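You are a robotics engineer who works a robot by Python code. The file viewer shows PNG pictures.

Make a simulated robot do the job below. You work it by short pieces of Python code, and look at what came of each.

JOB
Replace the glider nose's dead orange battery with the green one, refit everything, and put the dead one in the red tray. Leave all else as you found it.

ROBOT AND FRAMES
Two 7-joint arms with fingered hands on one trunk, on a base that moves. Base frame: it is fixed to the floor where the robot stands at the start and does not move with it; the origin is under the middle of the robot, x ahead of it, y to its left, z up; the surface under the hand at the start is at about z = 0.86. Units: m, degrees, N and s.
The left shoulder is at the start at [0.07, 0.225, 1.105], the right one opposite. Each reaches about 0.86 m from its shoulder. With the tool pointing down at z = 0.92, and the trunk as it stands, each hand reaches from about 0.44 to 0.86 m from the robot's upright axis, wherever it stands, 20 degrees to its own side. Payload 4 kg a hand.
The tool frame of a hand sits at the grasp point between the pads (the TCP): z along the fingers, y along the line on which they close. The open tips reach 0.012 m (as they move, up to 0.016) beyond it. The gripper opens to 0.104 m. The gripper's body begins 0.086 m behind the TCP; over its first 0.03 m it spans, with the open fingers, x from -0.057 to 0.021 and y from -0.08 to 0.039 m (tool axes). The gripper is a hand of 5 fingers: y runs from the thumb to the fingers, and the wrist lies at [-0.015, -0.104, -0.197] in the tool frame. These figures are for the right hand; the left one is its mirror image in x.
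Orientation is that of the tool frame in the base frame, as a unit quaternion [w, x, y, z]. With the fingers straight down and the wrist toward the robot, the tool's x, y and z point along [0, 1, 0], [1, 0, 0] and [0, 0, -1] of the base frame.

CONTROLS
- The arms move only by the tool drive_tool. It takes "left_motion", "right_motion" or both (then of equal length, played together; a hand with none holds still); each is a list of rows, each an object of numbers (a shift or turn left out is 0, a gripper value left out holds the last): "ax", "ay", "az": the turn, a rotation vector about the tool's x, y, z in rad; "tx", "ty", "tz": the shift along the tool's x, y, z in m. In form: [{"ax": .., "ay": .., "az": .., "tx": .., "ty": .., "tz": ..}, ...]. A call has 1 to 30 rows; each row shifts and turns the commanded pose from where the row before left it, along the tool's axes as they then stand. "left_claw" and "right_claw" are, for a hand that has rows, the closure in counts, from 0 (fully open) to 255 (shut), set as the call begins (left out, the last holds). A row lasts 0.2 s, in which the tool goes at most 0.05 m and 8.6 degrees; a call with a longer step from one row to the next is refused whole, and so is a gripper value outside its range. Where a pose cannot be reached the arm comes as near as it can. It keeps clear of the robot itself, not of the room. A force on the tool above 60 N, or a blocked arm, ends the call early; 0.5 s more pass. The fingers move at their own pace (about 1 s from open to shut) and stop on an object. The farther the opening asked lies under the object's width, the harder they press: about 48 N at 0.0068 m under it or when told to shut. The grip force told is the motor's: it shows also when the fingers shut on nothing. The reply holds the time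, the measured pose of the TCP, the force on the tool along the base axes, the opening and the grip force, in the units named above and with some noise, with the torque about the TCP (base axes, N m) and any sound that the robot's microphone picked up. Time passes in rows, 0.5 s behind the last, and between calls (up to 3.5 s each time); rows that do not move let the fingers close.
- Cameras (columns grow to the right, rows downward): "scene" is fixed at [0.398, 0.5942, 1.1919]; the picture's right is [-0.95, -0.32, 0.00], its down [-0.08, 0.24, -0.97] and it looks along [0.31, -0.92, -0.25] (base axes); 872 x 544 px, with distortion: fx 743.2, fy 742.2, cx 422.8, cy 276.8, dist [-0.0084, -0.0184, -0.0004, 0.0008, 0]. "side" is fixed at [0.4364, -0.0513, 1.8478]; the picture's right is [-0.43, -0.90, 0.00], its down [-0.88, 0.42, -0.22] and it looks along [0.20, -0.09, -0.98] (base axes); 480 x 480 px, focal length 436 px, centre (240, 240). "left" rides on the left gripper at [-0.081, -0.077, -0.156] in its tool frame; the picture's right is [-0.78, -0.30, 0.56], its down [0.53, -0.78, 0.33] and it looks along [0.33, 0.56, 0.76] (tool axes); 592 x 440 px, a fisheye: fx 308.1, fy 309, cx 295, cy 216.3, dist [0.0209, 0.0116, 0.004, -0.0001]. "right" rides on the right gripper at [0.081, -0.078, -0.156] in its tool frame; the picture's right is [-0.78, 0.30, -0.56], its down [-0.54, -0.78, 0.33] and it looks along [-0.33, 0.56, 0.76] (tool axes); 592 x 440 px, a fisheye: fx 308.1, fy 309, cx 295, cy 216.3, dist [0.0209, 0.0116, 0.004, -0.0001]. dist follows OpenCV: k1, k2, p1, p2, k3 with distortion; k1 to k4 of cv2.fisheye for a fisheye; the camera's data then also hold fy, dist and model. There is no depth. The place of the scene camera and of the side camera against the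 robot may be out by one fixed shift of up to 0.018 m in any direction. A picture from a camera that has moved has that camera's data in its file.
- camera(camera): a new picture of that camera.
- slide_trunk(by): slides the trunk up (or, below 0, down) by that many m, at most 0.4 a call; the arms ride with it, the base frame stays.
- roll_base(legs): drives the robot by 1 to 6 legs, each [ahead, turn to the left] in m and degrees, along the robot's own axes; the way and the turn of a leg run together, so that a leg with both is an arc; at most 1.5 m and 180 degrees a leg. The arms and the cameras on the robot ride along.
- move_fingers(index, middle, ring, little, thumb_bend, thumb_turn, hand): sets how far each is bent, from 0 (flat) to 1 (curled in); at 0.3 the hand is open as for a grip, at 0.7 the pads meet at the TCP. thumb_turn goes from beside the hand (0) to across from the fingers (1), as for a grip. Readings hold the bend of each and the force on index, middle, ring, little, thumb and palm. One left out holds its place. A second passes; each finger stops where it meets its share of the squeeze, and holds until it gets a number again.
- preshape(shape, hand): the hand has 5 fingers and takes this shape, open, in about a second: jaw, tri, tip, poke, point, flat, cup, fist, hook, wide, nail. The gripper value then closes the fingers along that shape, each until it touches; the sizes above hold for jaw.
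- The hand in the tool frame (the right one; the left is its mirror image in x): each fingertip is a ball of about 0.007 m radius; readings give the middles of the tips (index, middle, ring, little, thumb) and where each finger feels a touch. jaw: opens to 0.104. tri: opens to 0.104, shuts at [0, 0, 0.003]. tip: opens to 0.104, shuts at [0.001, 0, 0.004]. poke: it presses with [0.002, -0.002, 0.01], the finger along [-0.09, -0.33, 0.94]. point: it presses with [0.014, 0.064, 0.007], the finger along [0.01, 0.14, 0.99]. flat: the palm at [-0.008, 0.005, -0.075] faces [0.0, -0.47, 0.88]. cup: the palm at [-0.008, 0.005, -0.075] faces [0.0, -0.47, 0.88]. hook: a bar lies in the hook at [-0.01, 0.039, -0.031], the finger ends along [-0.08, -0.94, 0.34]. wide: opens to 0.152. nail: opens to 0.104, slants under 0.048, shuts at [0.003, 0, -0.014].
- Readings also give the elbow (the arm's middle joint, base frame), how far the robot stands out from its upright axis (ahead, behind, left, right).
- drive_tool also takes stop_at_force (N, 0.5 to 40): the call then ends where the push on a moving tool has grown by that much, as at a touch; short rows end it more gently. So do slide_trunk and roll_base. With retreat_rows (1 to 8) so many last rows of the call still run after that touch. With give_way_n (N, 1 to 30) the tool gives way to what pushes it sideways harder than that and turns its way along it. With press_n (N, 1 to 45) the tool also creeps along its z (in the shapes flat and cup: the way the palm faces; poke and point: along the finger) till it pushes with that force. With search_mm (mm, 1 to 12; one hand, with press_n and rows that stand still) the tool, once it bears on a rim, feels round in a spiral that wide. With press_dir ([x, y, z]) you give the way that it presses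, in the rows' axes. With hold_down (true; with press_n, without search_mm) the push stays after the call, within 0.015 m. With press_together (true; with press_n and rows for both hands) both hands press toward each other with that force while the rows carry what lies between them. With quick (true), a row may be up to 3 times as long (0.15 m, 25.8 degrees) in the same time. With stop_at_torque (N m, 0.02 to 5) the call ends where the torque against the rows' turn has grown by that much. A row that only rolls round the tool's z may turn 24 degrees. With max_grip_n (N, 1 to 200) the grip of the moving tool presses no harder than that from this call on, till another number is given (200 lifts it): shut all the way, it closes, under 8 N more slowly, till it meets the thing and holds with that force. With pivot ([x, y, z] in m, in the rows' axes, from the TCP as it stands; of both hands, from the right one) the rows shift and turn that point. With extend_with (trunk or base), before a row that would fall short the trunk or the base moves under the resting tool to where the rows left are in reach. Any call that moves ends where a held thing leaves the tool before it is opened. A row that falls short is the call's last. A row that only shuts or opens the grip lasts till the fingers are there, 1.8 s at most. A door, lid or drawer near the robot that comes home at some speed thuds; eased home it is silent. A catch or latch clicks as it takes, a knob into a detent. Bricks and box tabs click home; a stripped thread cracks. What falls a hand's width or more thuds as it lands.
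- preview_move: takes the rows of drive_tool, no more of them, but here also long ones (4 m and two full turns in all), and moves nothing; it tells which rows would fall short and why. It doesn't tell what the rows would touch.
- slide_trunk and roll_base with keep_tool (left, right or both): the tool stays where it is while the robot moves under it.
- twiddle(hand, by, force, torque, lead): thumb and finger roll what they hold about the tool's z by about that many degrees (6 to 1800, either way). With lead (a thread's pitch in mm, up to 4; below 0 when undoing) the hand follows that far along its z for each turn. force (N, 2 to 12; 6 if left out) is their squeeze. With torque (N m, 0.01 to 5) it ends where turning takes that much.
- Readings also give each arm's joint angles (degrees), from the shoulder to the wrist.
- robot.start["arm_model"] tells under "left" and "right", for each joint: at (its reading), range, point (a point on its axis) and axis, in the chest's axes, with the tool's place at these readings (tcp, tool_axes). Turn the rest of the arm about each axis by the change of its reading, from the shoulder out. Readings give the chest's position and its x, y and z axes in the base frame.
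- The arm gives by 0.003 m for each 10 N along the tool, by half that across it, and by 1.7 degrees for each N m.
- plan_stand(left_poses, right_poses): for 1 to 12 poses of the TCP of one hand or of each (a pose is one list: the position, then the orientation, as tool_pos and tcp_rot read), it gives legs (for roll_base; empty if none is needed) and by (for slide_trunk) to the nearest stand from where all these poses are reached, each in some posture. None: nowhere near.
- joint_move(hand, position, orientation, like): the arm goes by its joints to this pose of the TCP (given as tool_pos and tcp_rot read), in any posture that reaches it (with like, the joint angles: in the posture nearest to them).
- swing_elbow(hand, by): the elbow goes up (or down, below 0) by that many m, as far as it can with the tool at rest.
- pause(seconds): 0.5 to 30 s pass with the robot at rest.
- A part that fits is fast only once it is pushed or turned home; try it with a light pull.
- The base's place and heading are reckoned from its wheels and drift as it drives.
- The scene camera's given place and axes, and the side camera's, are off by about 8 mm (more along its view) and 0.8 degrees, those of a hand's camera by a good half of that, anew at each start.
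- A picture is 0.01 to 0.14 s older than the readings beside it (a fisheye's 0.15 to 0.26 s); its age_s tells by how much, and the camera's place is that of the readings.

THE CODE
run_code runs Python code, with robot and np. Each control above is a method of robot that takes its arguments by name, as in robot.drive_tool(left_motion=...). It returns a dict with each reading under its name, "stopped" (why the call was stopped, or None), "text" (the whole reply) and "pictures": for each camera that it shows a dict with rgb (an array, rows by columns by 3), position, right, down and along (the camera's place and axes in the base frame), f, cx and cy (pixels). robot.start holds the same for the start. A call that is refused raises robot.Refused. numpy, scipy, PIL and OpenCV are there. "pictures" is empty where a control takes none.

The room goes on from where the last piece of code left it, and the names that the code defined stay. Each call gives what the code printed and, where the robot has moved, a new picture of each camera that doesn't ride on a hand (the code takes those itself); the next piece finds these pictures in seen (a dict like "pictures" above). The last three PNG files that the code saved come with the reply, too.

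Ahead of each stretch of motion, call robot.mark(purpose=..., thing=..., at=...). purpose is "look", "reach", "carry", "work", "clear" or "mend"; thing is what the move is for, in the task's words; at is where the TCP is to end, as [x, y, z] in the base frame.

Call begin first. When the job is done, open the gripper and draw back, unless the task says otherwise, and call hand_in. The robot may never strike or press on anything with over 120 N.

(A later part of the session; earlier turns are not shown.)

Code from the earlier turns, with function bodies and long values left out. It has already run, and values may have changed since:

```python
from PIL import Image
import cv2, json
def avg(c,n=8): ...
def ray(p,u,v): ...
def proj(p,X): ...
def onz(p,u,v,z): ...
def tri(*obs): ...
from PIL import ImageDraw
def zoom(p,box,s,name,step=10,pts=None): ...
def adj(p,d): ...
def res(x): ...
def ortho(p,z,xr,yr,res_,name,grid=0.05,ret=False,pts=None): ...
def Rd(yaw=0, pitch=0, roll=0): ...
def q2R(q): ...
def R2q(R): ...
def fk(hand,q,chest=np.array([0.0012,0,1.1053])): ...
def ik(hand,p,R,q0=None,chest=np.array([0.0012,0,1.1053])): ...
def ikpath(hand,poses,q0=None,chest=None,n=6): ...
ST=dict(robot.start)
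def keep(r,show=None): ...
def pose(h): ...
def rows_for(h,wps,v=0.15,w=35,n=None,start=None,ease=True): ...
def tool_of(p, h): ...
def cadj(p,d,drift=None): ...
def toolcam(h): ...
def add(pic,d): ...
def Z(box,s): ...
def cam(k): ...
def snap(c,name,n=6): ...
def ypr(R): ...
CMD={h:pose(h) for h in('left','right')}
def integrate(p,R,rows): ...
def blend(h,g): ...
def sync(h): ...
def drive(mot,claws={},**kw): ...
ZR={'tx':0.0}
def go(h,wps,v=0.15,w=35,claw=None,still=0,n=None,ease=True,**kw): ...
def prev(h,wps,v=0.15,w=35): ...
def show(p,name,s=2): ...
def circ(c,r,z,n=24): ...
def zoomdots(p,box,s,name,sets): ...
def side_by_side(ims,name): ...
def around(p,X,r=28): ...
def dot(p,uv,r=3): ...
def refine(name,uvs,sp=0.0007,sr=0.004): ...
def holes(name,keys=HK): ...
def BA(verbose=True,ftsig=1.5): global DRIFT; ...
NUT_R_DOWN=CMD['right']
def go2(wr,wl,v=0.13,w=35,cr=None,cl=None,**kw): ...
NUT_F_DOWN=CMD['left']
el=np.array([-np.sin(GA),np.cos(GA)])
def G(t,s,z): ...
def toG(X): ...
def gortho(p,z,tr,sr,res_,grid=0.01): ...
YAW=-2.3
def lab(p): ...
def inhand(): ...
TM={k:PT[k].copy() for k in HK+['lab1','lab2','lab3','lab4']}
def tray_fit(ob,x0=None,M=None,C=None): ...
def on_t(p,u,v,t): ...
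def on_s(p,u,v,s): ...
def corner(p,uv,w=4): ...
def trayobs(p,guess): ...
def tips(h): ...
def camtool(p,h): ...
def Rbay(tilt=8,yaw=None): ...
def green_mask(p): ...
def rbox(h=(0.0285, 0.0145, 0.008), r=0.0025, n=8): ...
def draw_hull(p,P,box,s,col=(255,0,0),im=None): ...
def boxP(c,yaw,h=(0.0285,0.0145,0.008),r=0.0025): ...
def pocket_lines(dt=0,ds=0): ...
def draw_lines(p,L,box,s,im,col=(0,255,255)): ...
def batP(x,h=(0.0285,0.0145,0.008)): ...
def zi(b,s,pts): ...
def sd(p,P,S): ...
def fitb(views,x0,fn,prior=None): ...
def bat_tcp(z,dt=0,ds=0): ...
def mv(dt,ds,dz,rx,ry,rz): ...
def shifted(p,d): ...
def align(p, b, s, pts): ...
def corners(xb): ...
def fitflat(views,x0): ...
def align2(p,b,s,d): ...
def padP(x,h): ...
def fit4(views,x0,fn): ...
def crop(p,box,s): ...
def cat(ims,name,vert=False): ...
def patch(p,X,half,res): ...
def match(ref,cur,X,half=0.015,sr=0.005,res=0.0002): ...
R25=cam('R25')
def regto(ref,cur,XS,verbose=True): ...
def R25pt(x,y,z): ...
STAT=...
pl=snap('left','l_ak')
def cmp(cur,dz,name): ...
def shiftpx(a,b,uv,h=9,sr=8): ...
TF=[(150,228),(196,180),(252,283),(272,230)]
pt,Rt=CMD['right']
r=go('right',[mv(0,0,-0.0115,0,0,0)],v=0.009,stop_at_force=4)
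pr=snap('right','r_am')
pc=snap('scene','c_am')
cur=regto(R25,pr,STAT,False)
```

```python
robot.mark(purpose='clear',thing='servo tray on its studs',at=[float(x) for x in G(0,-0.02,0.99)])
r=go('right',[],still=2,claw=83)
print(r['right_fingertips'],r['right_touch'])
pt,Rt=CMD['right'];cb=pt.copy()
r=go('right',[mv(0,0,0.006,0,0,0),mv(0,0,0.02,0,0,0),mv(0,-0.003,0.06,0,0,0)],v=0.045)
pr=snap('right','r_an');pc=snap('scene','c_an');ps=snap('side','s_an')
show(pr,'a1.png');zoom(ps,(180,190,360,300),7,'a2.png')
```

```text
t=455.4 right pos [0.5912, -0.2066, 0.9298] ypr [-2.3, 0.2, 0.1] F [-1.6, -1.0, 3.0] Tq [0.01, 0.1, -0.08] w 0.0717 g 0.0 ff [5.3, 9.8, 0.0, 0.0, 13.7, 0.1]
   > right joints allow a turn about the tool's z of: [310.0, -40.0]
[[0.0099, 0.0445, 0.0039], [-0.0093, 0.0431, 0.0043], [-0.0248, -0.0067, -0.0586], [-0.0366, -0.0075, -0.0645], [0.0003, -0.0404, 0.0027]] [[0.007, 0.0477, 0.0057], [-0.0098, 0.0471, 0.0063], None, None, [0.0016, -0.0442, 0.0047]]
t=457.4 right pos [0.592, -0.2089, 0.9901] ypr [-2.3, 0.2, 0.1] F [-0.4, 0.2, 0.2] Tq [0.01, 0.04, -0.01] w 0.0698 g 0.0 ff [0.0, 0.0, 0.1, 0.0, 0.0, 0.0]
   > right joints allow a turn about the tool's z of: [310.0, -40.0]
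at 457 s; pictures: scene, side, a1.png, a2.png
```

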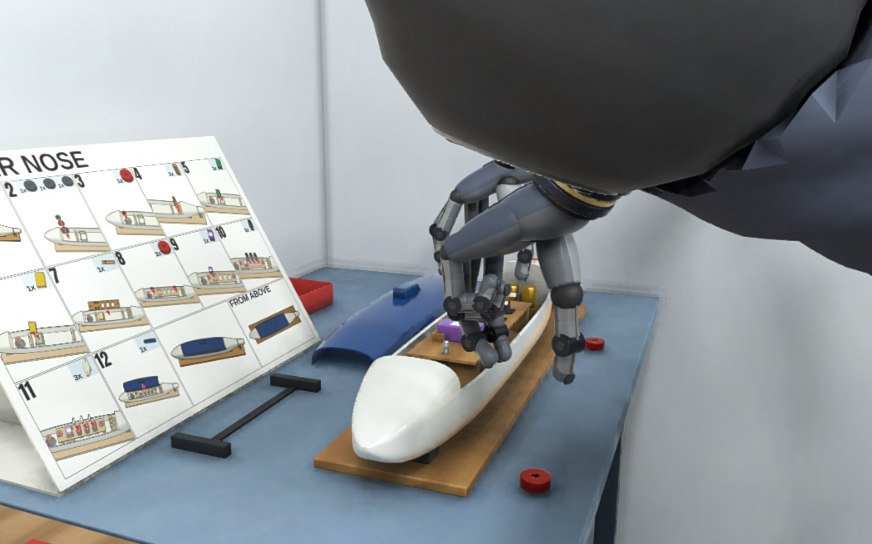

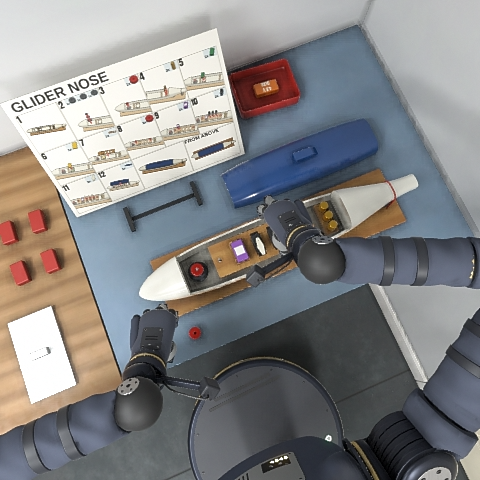

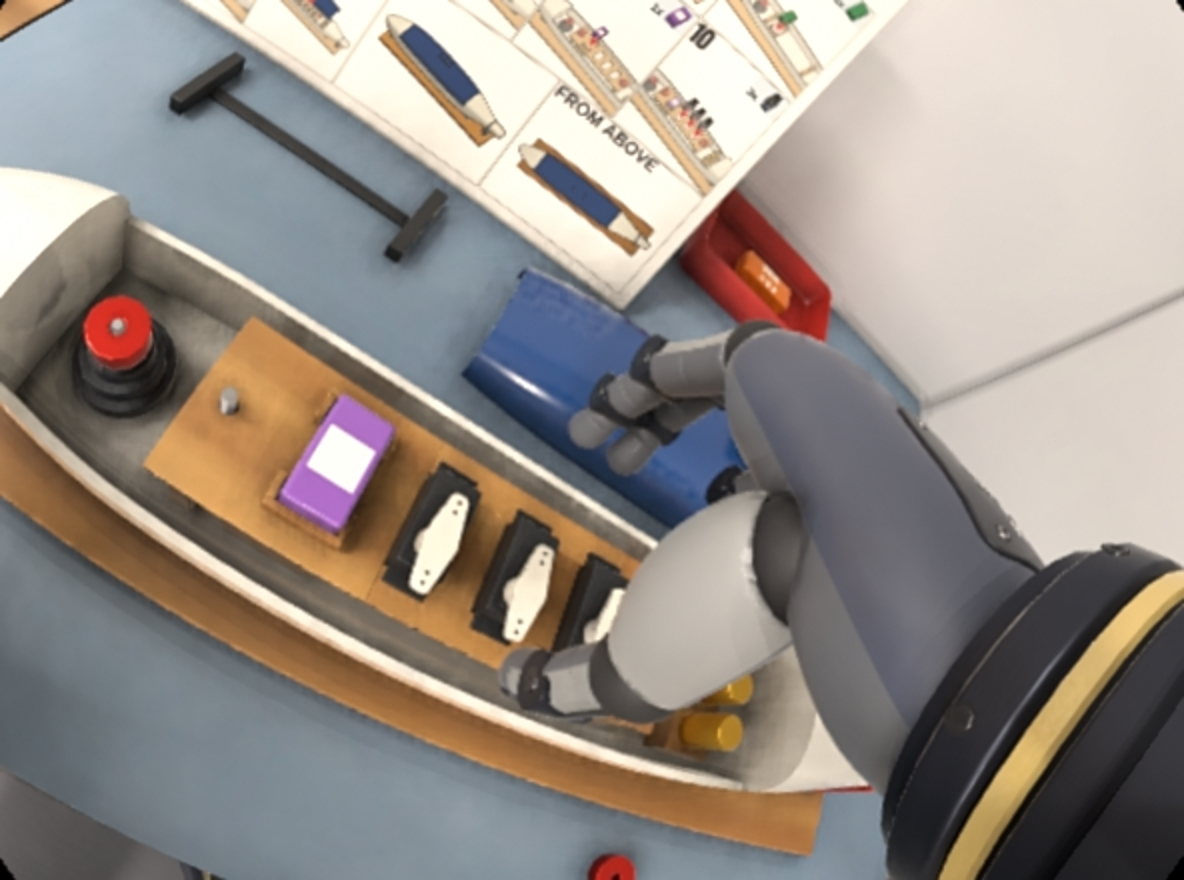

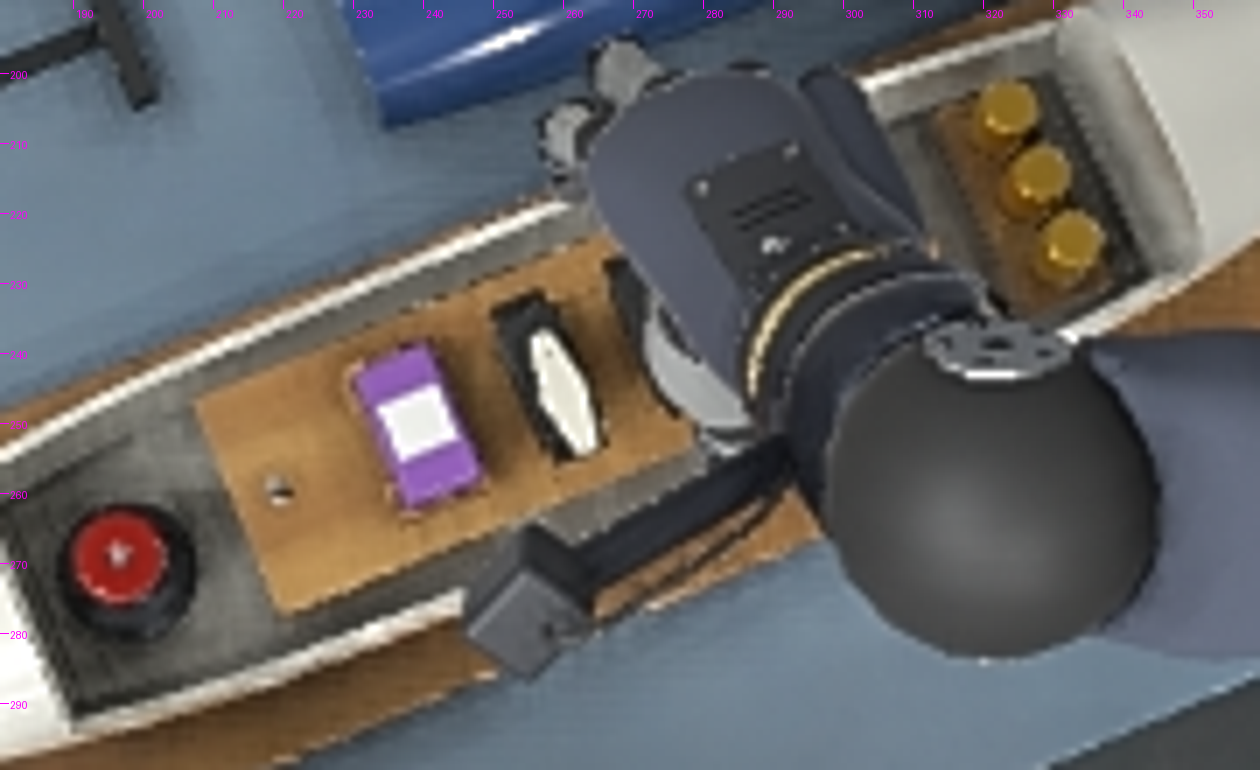

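```python
print(NUT_R_DOWN[0],ypr(NUT_R_DOWN[1]),NUT_F_DOWN[0],ypr(NUT_F_DOWN[1]))
pa=cam('l_aj');print('front nut',onz(pa,797/2-.5,563/2-.5,0.871))
robot.mark(purpose='reach',thing='the two tray nuts',at=[0.4816,-0.350,0.91])
keep(robot.preshape(shape='tip',hand='right'));keep(robot.preshape(shape='tip',hand='left'))
wr=[((0.54,-0.29,0.99),Rd(YAW)),((0.4816,-0.348,0.95),Rd(YAW)),((0.4816,-0.350,0.905),Rd(YAW))]
wl=[((0.488,0.027,0.95),Rd(-25)),((0.487,0.0244,0.905),Rd(-25))]
r=go2(wr,wl,v=0.12,cr=160,cl=160)
print(r['right_fingertips'],r['left_fingertips'])
pr=snap('right','r_ao');pl=snap('left','l_ao');pc=snap('scene','c_ao');ps=snap('side','s_ao')
cat([ortho(pr,0.871,(0.455,0.505),(-0.375,-0.325),0.00008,None,grid=0.01),ortho(pl,0.871,(0.46,0.51),(0.0,0.05),0.00008,None,grid=0.01)],'a1.png')
zoom(ps,(180,190,360,300),7,'a2.png');show(pr,'a3.png')
```

```text
[ 0.4826 -0.3502  0.8729] [-2.4, 0.1, 0.2] [0.4871 0.0244 0.8732] [-25.2, -0.2, -0.0]
front nut [0.48423627 0.02577037 0.871     ]
t=462.1 right pos [0.4804, -0.3494, 0.9049] ypr [-2.3, -0.1, 0.1] F [0.3, -0.3, 0.4] Tq [-0.03, 0.01, 0.01] w 0.0384 g 0.0 ff [0.0, 0.0, 0.0, 0.0, 0.0, 0.1]
   > left joints allow a turn about the tool's z of: [240.0, -90.0]
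   > right joints allow a turn about the tool's z of: [320.0, -20.0]
t=462.1 left pos [0.4894, 0.0243, 0.903] ypr [-25.3, 0.1, 0.4] F [0.2, -1.2, 0.0] Tq [0.01, 0.02, -0.02] w 0.0392 g 0.1 ff [0.0, 0.0, 0.0, 0.0, 0.0, 0.0]
   > left joints allow a turn about the tool's z of: [240.0, -90.0]
   > right joints allow a turn about the tool's z of: [320.0, -20.0]
[[-0.0003, 0.0259, 0.0046], [-0.009, -0.0036, -0.0473], [-0.0251, -0.0068, -0.0548], [-0.0353, -0.0075, -0.0621], [-0.0001, -0.0272, 0.0024]] [[-0.0005, 0.0275, 0.0037], [0.0098, -0.004, -0.0467], [0.0246, -0.0068, -0.0557], [0.0357, -0.0089, -0.0623], [-0.0001, -0.0274, 0.0032]]
at 462 s; pictures: scene, side, a1.png, a2.png, a3.png
```

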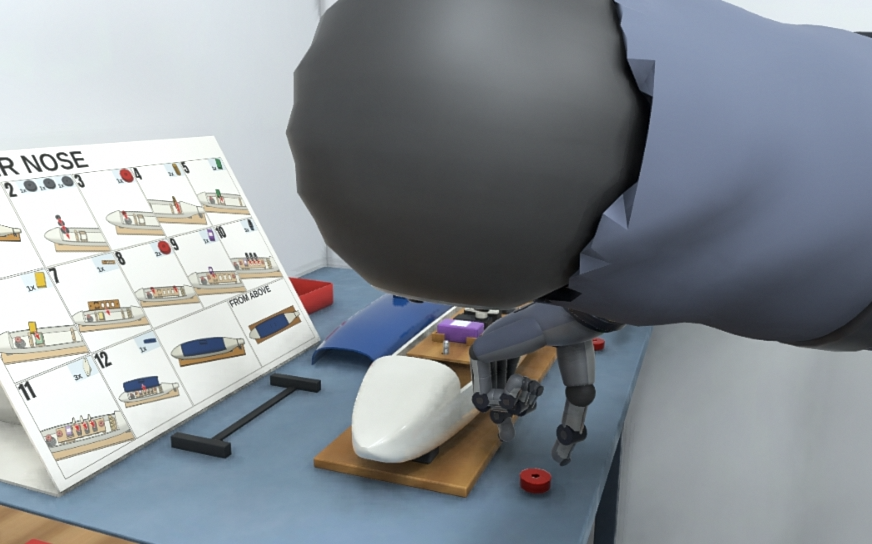

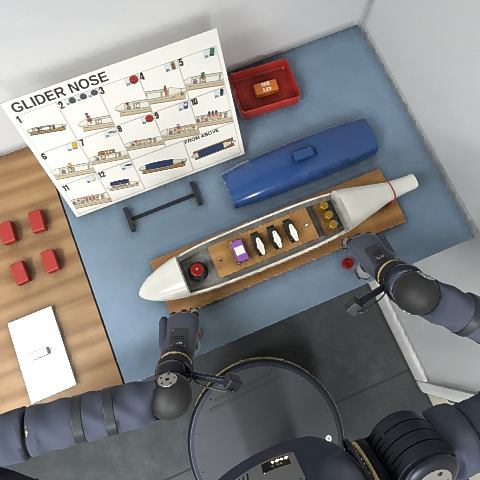

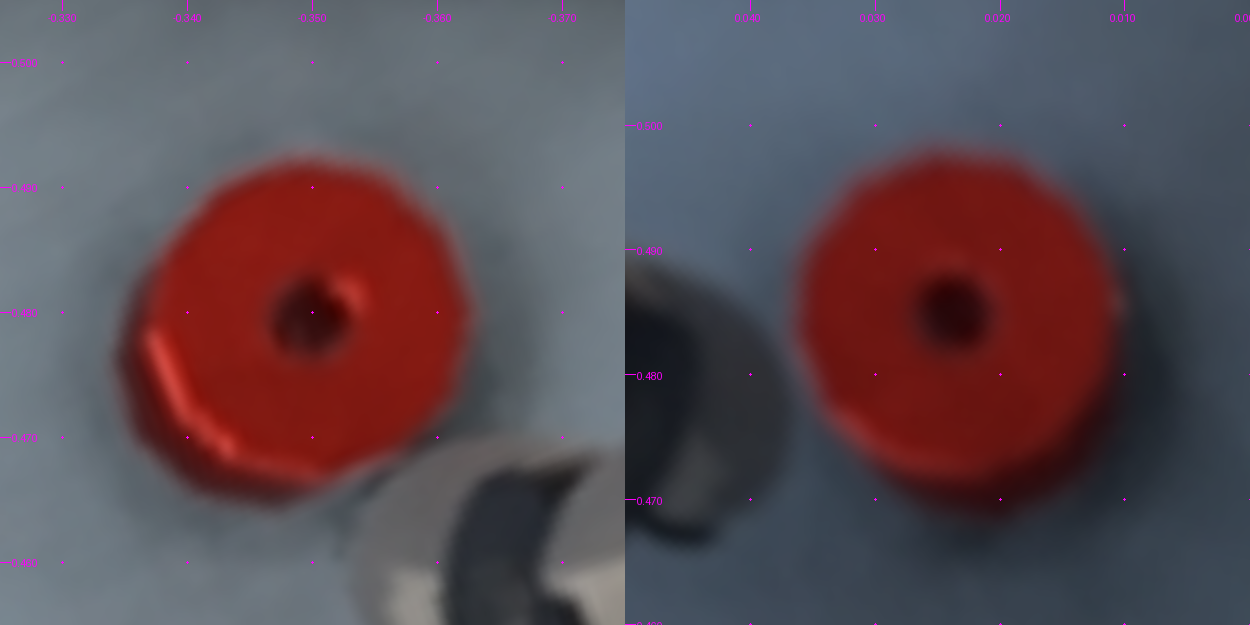

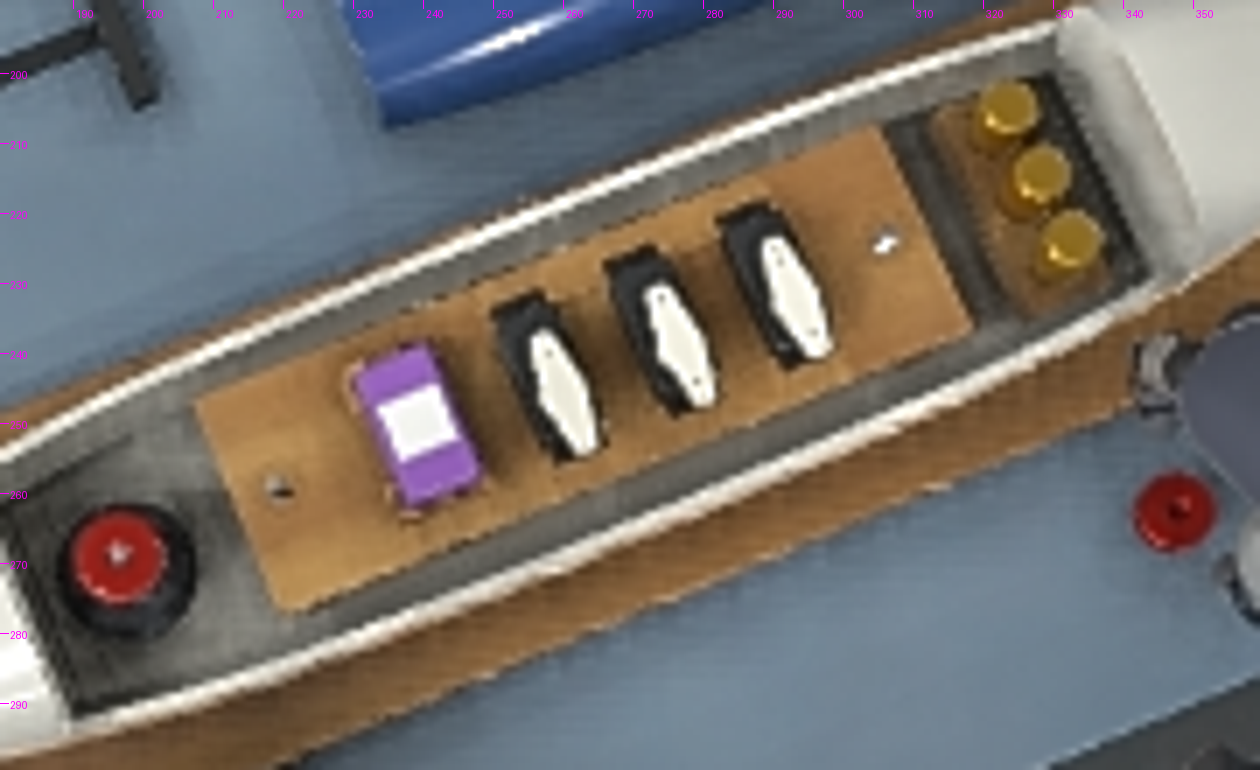

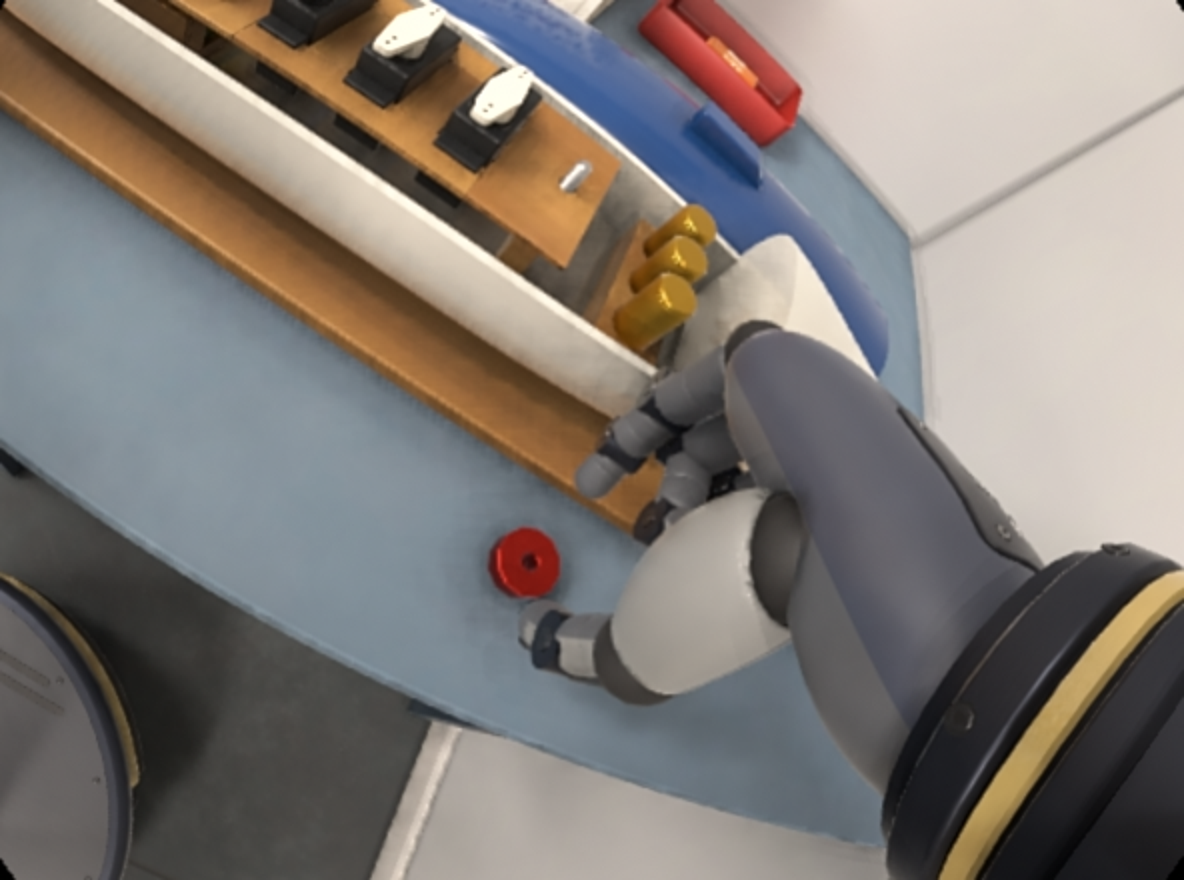

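```python
pR=np.array([0.4807,-0.3500,0.8738])+(CMD['right'][0]-pose('right')[0])*[1,1,0]
pL=np.array([0.4859,0.0231,0.8735])+(CMD['left'][0]-pose('left')[0])*[1,1,0]
print(pR,pL)
r=go2([(pR+[0,0,0.012],Rd(YAW)),(pR,Rd(YAW))],[(pL+[0,0,0.012],Rd(-25)),(pL,Rd(-25))],v=0.025,stop_at_force=3)
pr=snap('right','r_ap');pl=snap('left','l_ap');pc=snap('scene','c_ap')
def nutview(p,h,z,name=None):
    c=pose(h)[0];return ortho(p,z,(c[0]-0.04,c[0]+0.04),(c[1]-0.025,c[1]+0.025),0.00008,name,grid=0.01,pts=[c]+list(tips(h)[[0,4]]))
cat([nutview(pr,'right',0.871),nutview(pl,'left',0.871)],'a1.png');zoom(pc,(480,420,590,510),9,'a2.png')
```

```text
[ 0.48148 -0.35039  0.8738 ] [0.48434  0.023165 0.8735  ]
t=464.1 right pos [0.4807, -0.3507, 0.8743] ypr [-2.3, -0.1, 0.1] F [0.2, -0.3, 0.9] Tq [-0.02, 0.0, -0.02] w 0.0384 g 0.0 ff [0.0, 0.0, 0.1, 0.0, 0.0, 0.0]
   > left joints allow a turn about the tool's z of: [240.0, -90.0]
   > right joints allow a turn about the tool's z of: [320.0, -20.0]
t=464.1 left pos [0.4849, 0.023, 0.8739] ypr [-25.2, 0.1, 0.4] F [-1.2, 0.0, -0.5] Tq [0.02, 0.01, -0.01] w 0.0392 g 0.1 ff [0.1, 0.0, 0.1, 0.0, 0.1, 0.1]
   > left joints allow a turn about the tool's z of: [240.0, -90.0]
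   > right joints allow a turn about the tool's z of: [320.0, -20.0]
at 464 s; pictures: scene, side, a1.png, a2.png
```

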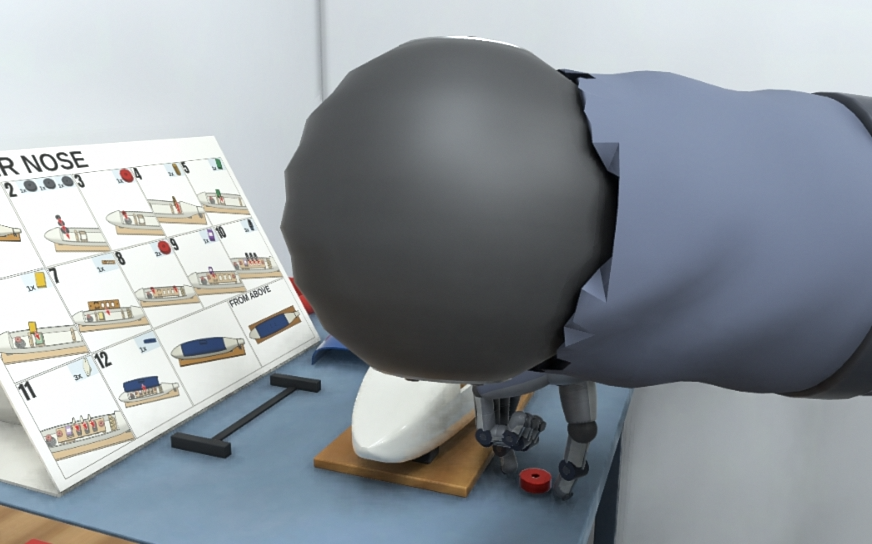

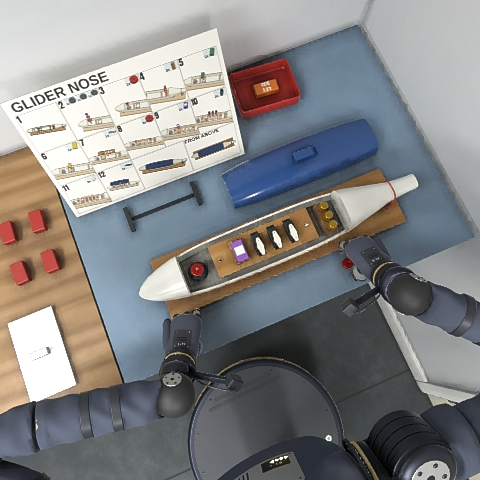

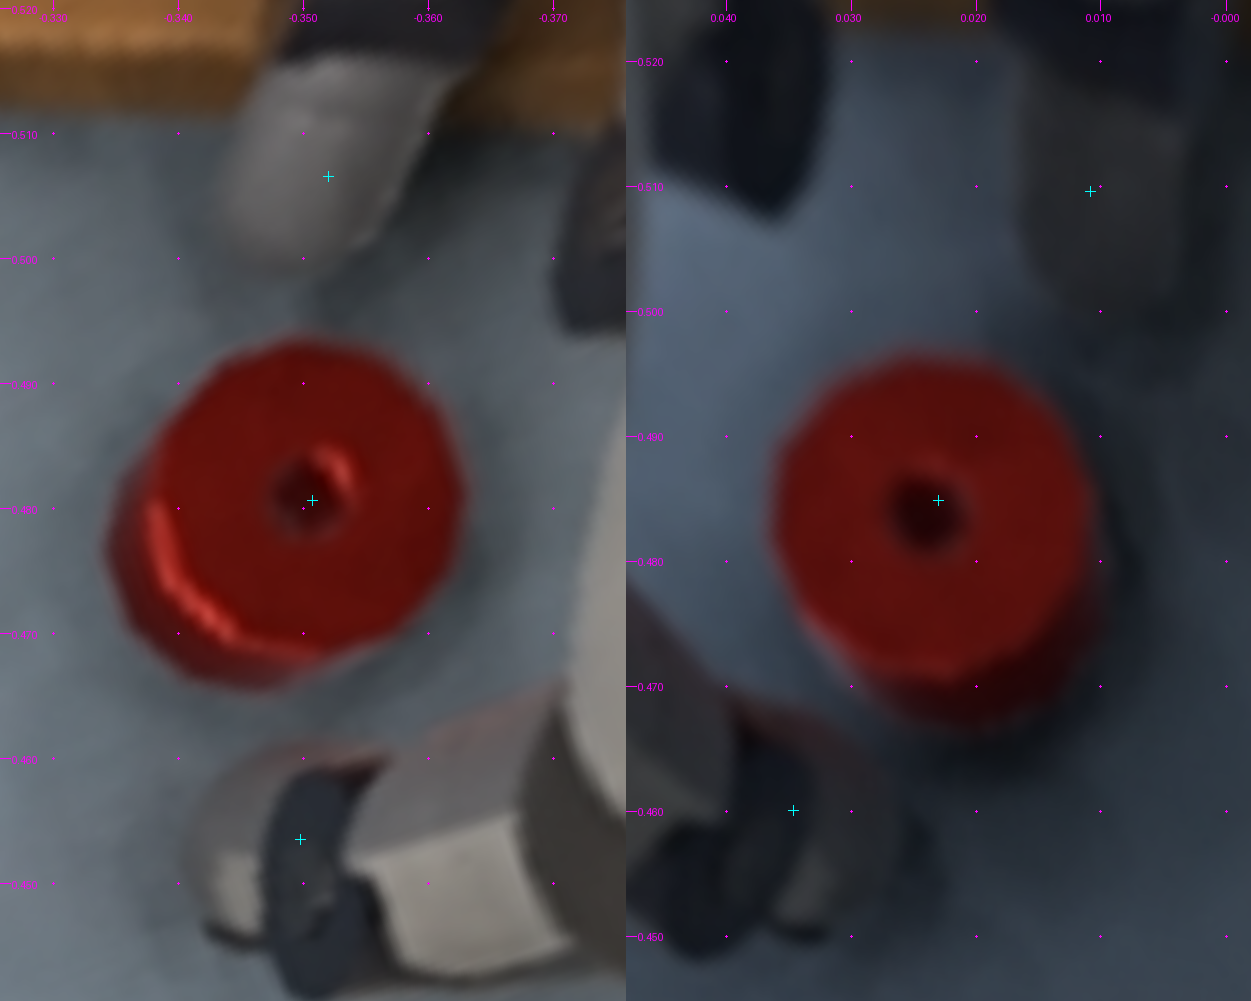

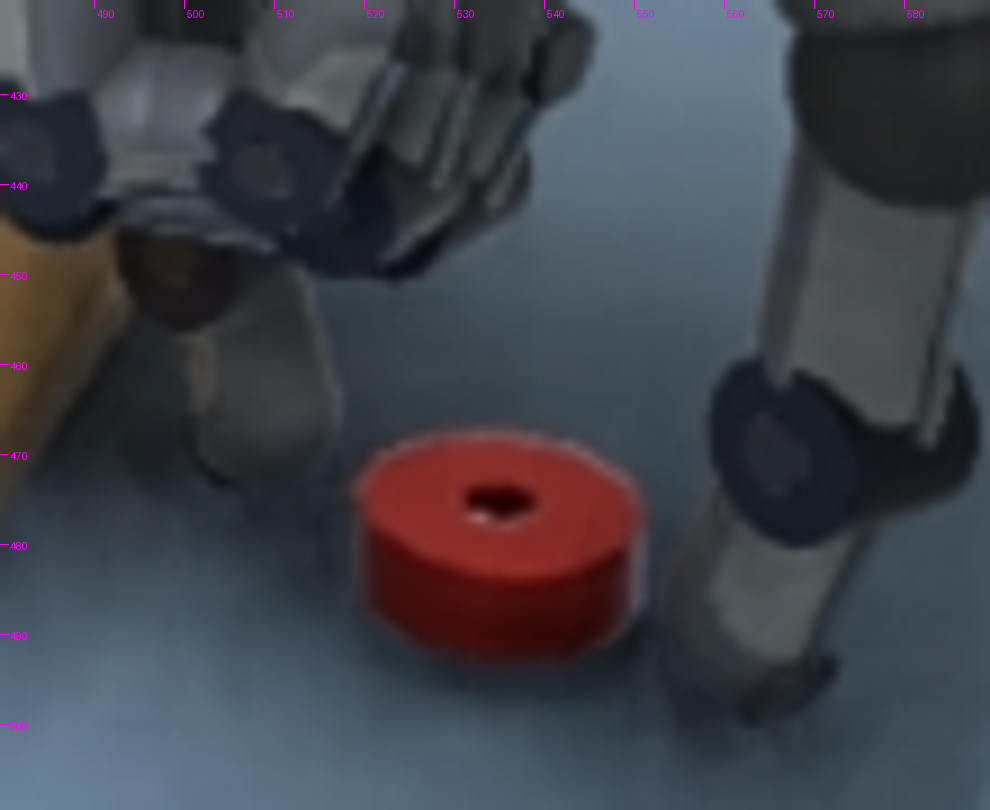

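```python
rowsD=[dict(tz=0.0011)]+[ZR]*3
r=drive({'right':rowsD,'left':rowsD},{'right':255,'left':255},max_grip_n=9)
print(r['right_fingertips'],r['right_touch']);print(r['left_fingertips'],r['left_touch'])
pr=snap('right','r_aq');pl=snap('left','l_aq');pc=snap('scene','c_aq')
cat([nutview(pr,'right',0.871),nutview(pl,'left',0.871)],'a1.png');zoom(pc,(480,420,590,510),9,'a2.png')
NG={h:pose(h) for h in('left','right')}
```

```text
t=465.4 right pos [0.4807, -0.3504, 0.8724] ypr [-2.3, -0.1, 0.1] F [-0.4, -0.6, 0.6] Tq [-0.01, -0.05, 0.02] w 0.0193 g 9.8 ff [4.6, 0.0, 0.1, 0.0, 4.3, 0.1]
   > left joints allow a turn about the tool's z of: [240.0, -90.0]
   > right joints allow a turn about the tool's z of: [320.0, -20.0]
t=465.4 left pos [0.4848, 0.0228, 0.8733] ypr [-25.3, 0.1, 0.4] F [0.5, 0.0, 0.9] Tq [-0.03, -0.01, -0.02] w 0.0188 g 8.5 ff [5.4, 0.0, 0.1, 0.0, 5.1, 0.1]
   > left joints allow a turn about the tool's z of: [240.0, -90.0]
   > right joints allow a turn about the tool's z of: [320.0, -20.0]
[[0.0013, 0.0181, 0.0041], [-0.0084, -0.0051, -0.048], [-0.0245, -0.0072, -0.0558], [-0.0366, -0.0079, -0.0626], [-0.0006, -0.0165, 0.0035]] [[0.0014, 0.014, 0.0047], None, None, None, [-0.0004, -0.0108, 0.0035]]
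[[-0.0008, 0.0154, 0.0043], [0.0096, -0.0035, -0.0476], [0.0259, -0.0071, -0.0559], [0.0362, -0.0086, -0.0628], [-0.0001, -0.0203, 0.0033]] [[0.0003, 0.0106, 0.0044], None, None, None, [-0.0002, -0.0142, 0.0027]]
at 465 s; pictures: scene, side, a1.png, a2.png
```

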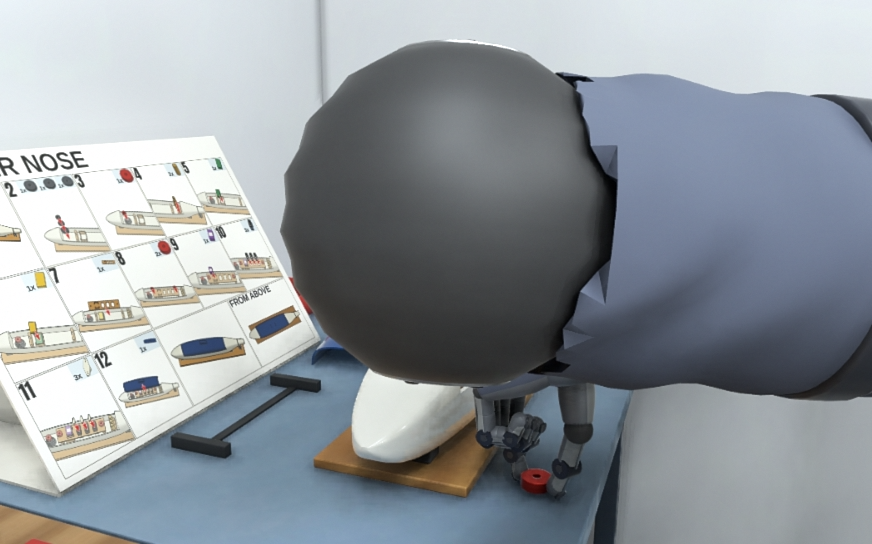

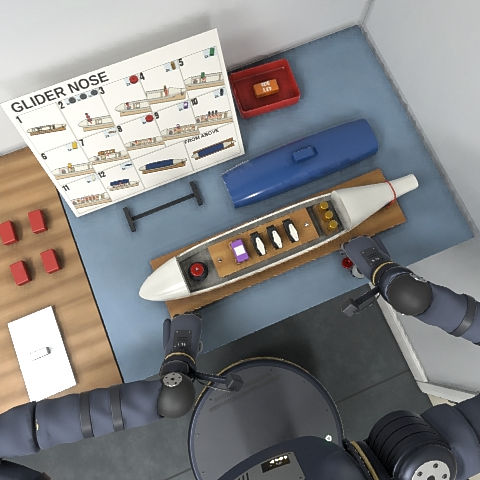

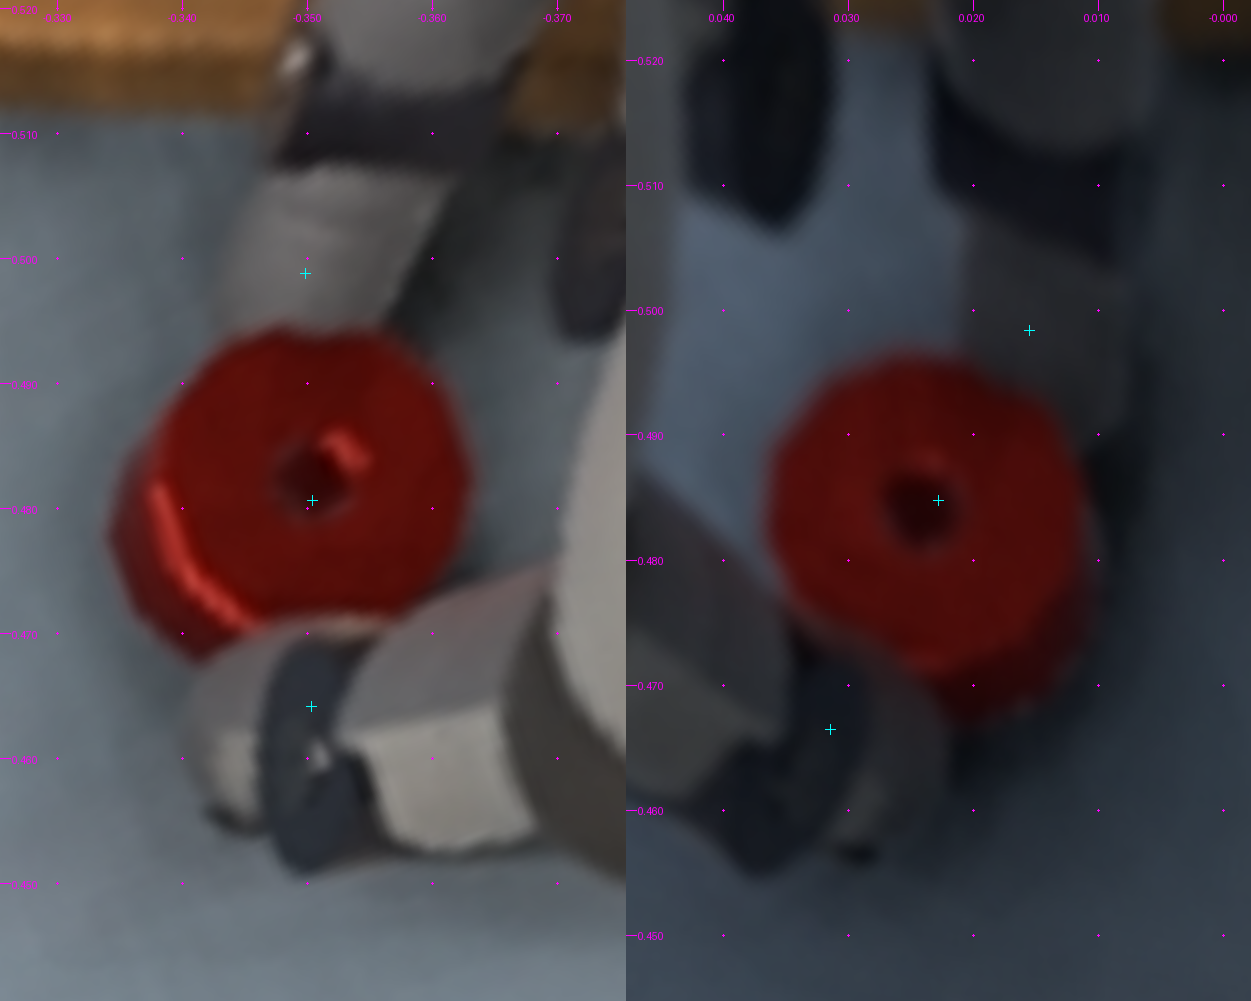

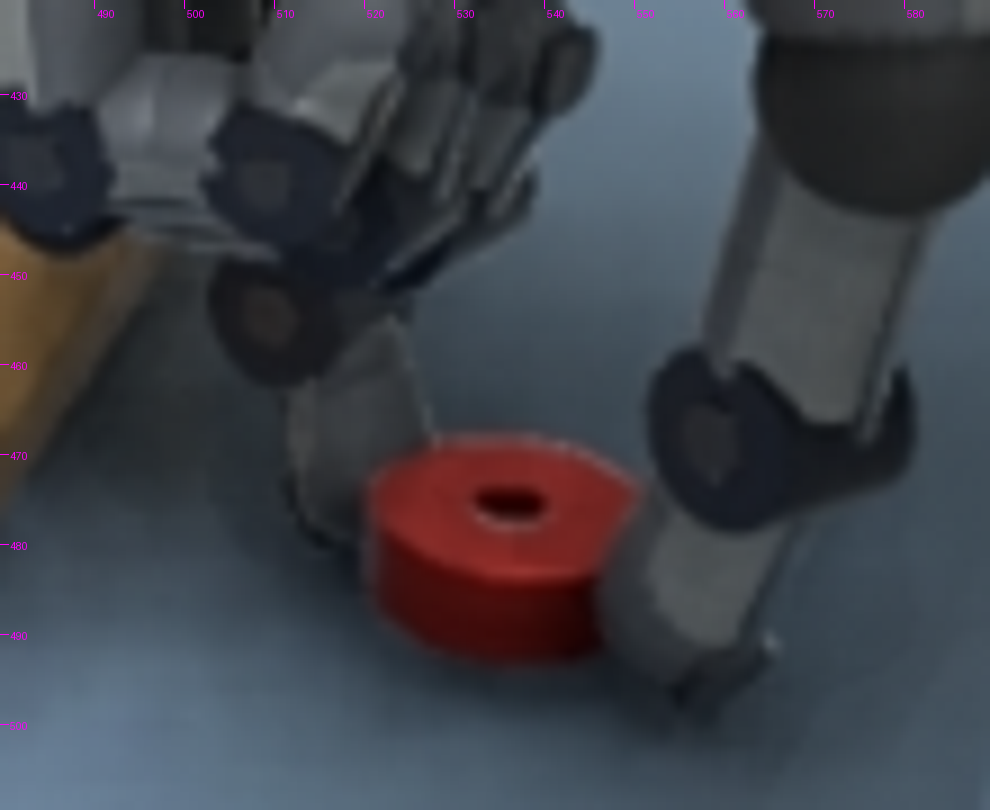

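```python
print(ST['fingers rolled'],ST['strokes'])
sync('right');sync('left')
nr=np.array([0.5891-0.0014,-0.2901,0.957])
robot.mark(purpose='carry',thing='rear tray nut',at=[float(x) for x in nr])
pr0=CMD['right'][0];pl0=CMD['left'][0]
wr=[(pr0+[0,0,0.025],Rd(YAW)),((0.495,-0.343,0.965),Rd(YAW)),((0.575,-0.297,0.982),Rd(YAW)),(nr+[0,0,0.012],Rd(YAW)),(nr,Rd(YAW))]
wl=[(pl0+[0,0,0.025],Rd(-25)),((0.49,0.03,0.96),Rd(-25)),((0.50,0.04,0.985),Rd(-25))]
r=go2(wr,wl,v=0.075)
print(r['right_fingertips'],r['left_fingertips'])
pr=snap('right','r_ar');pl=snap('left','l_ar');pc=snap('scene','c_ar');ps=snap('side','s_ar')
zoom(pr,(215,215,345,345),8,'a1.png');zoom(pc,(440,260,560,360),9,'a2.png');show(pl,'a3.png')
```

```text
-540.0 4
t=468.9 right pos [0.5885, -0.2894, 0.9559] ypr [-2.3, -0.1, 0.1] F [0.7, 0.1, -0.4] Tq [0.0, 0.03, 0.03] w 0.0201 g 9.3 ff [8.5, 0.0, 0.1, 0.0, 8.4, 0.1]
   > left joints allow a turn about the tool's z of: [230.0, -140.0]
   > right joints allow a turn about the tool's z of: [310.0, -30.0]
t=468.9 left pos [0.5, 0.0416, 0.9848] ypr [-24.7, 0.1, -0.2] F [0.3, -1.1, 1.0] Tq [0.0, 0.02, 0.0] w 0.0182 g 9.1 ff [8.4, 0.1, 0.1, 0.1, 8.5, 0.1]
   > left joints allow a turn about the tool's z of: [230.0, -140.0]
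   > right joints allow a turn about the tool's z of: [310.0, -30.0]
[[0.0001, 0.0183, 0.0043], [-0.009, -0.0035, -0.0584], [-0.0251, -0.0051, -0.065], [-0.037, -0.0052, -0.0704], [0.0002, -0.0158, 0.0034]] [[-0.0008, 0.0154, 0.0043], [0.0081, -0.002, -0.0584], [0.0249, -0.005, -0.0656], [0.0364, -0.0058, -0.0716], [-0.0014, -0.0193, 0.0029]]
at 469 s; pictures: scene, side, a1.png, a2.png, a3.png
```

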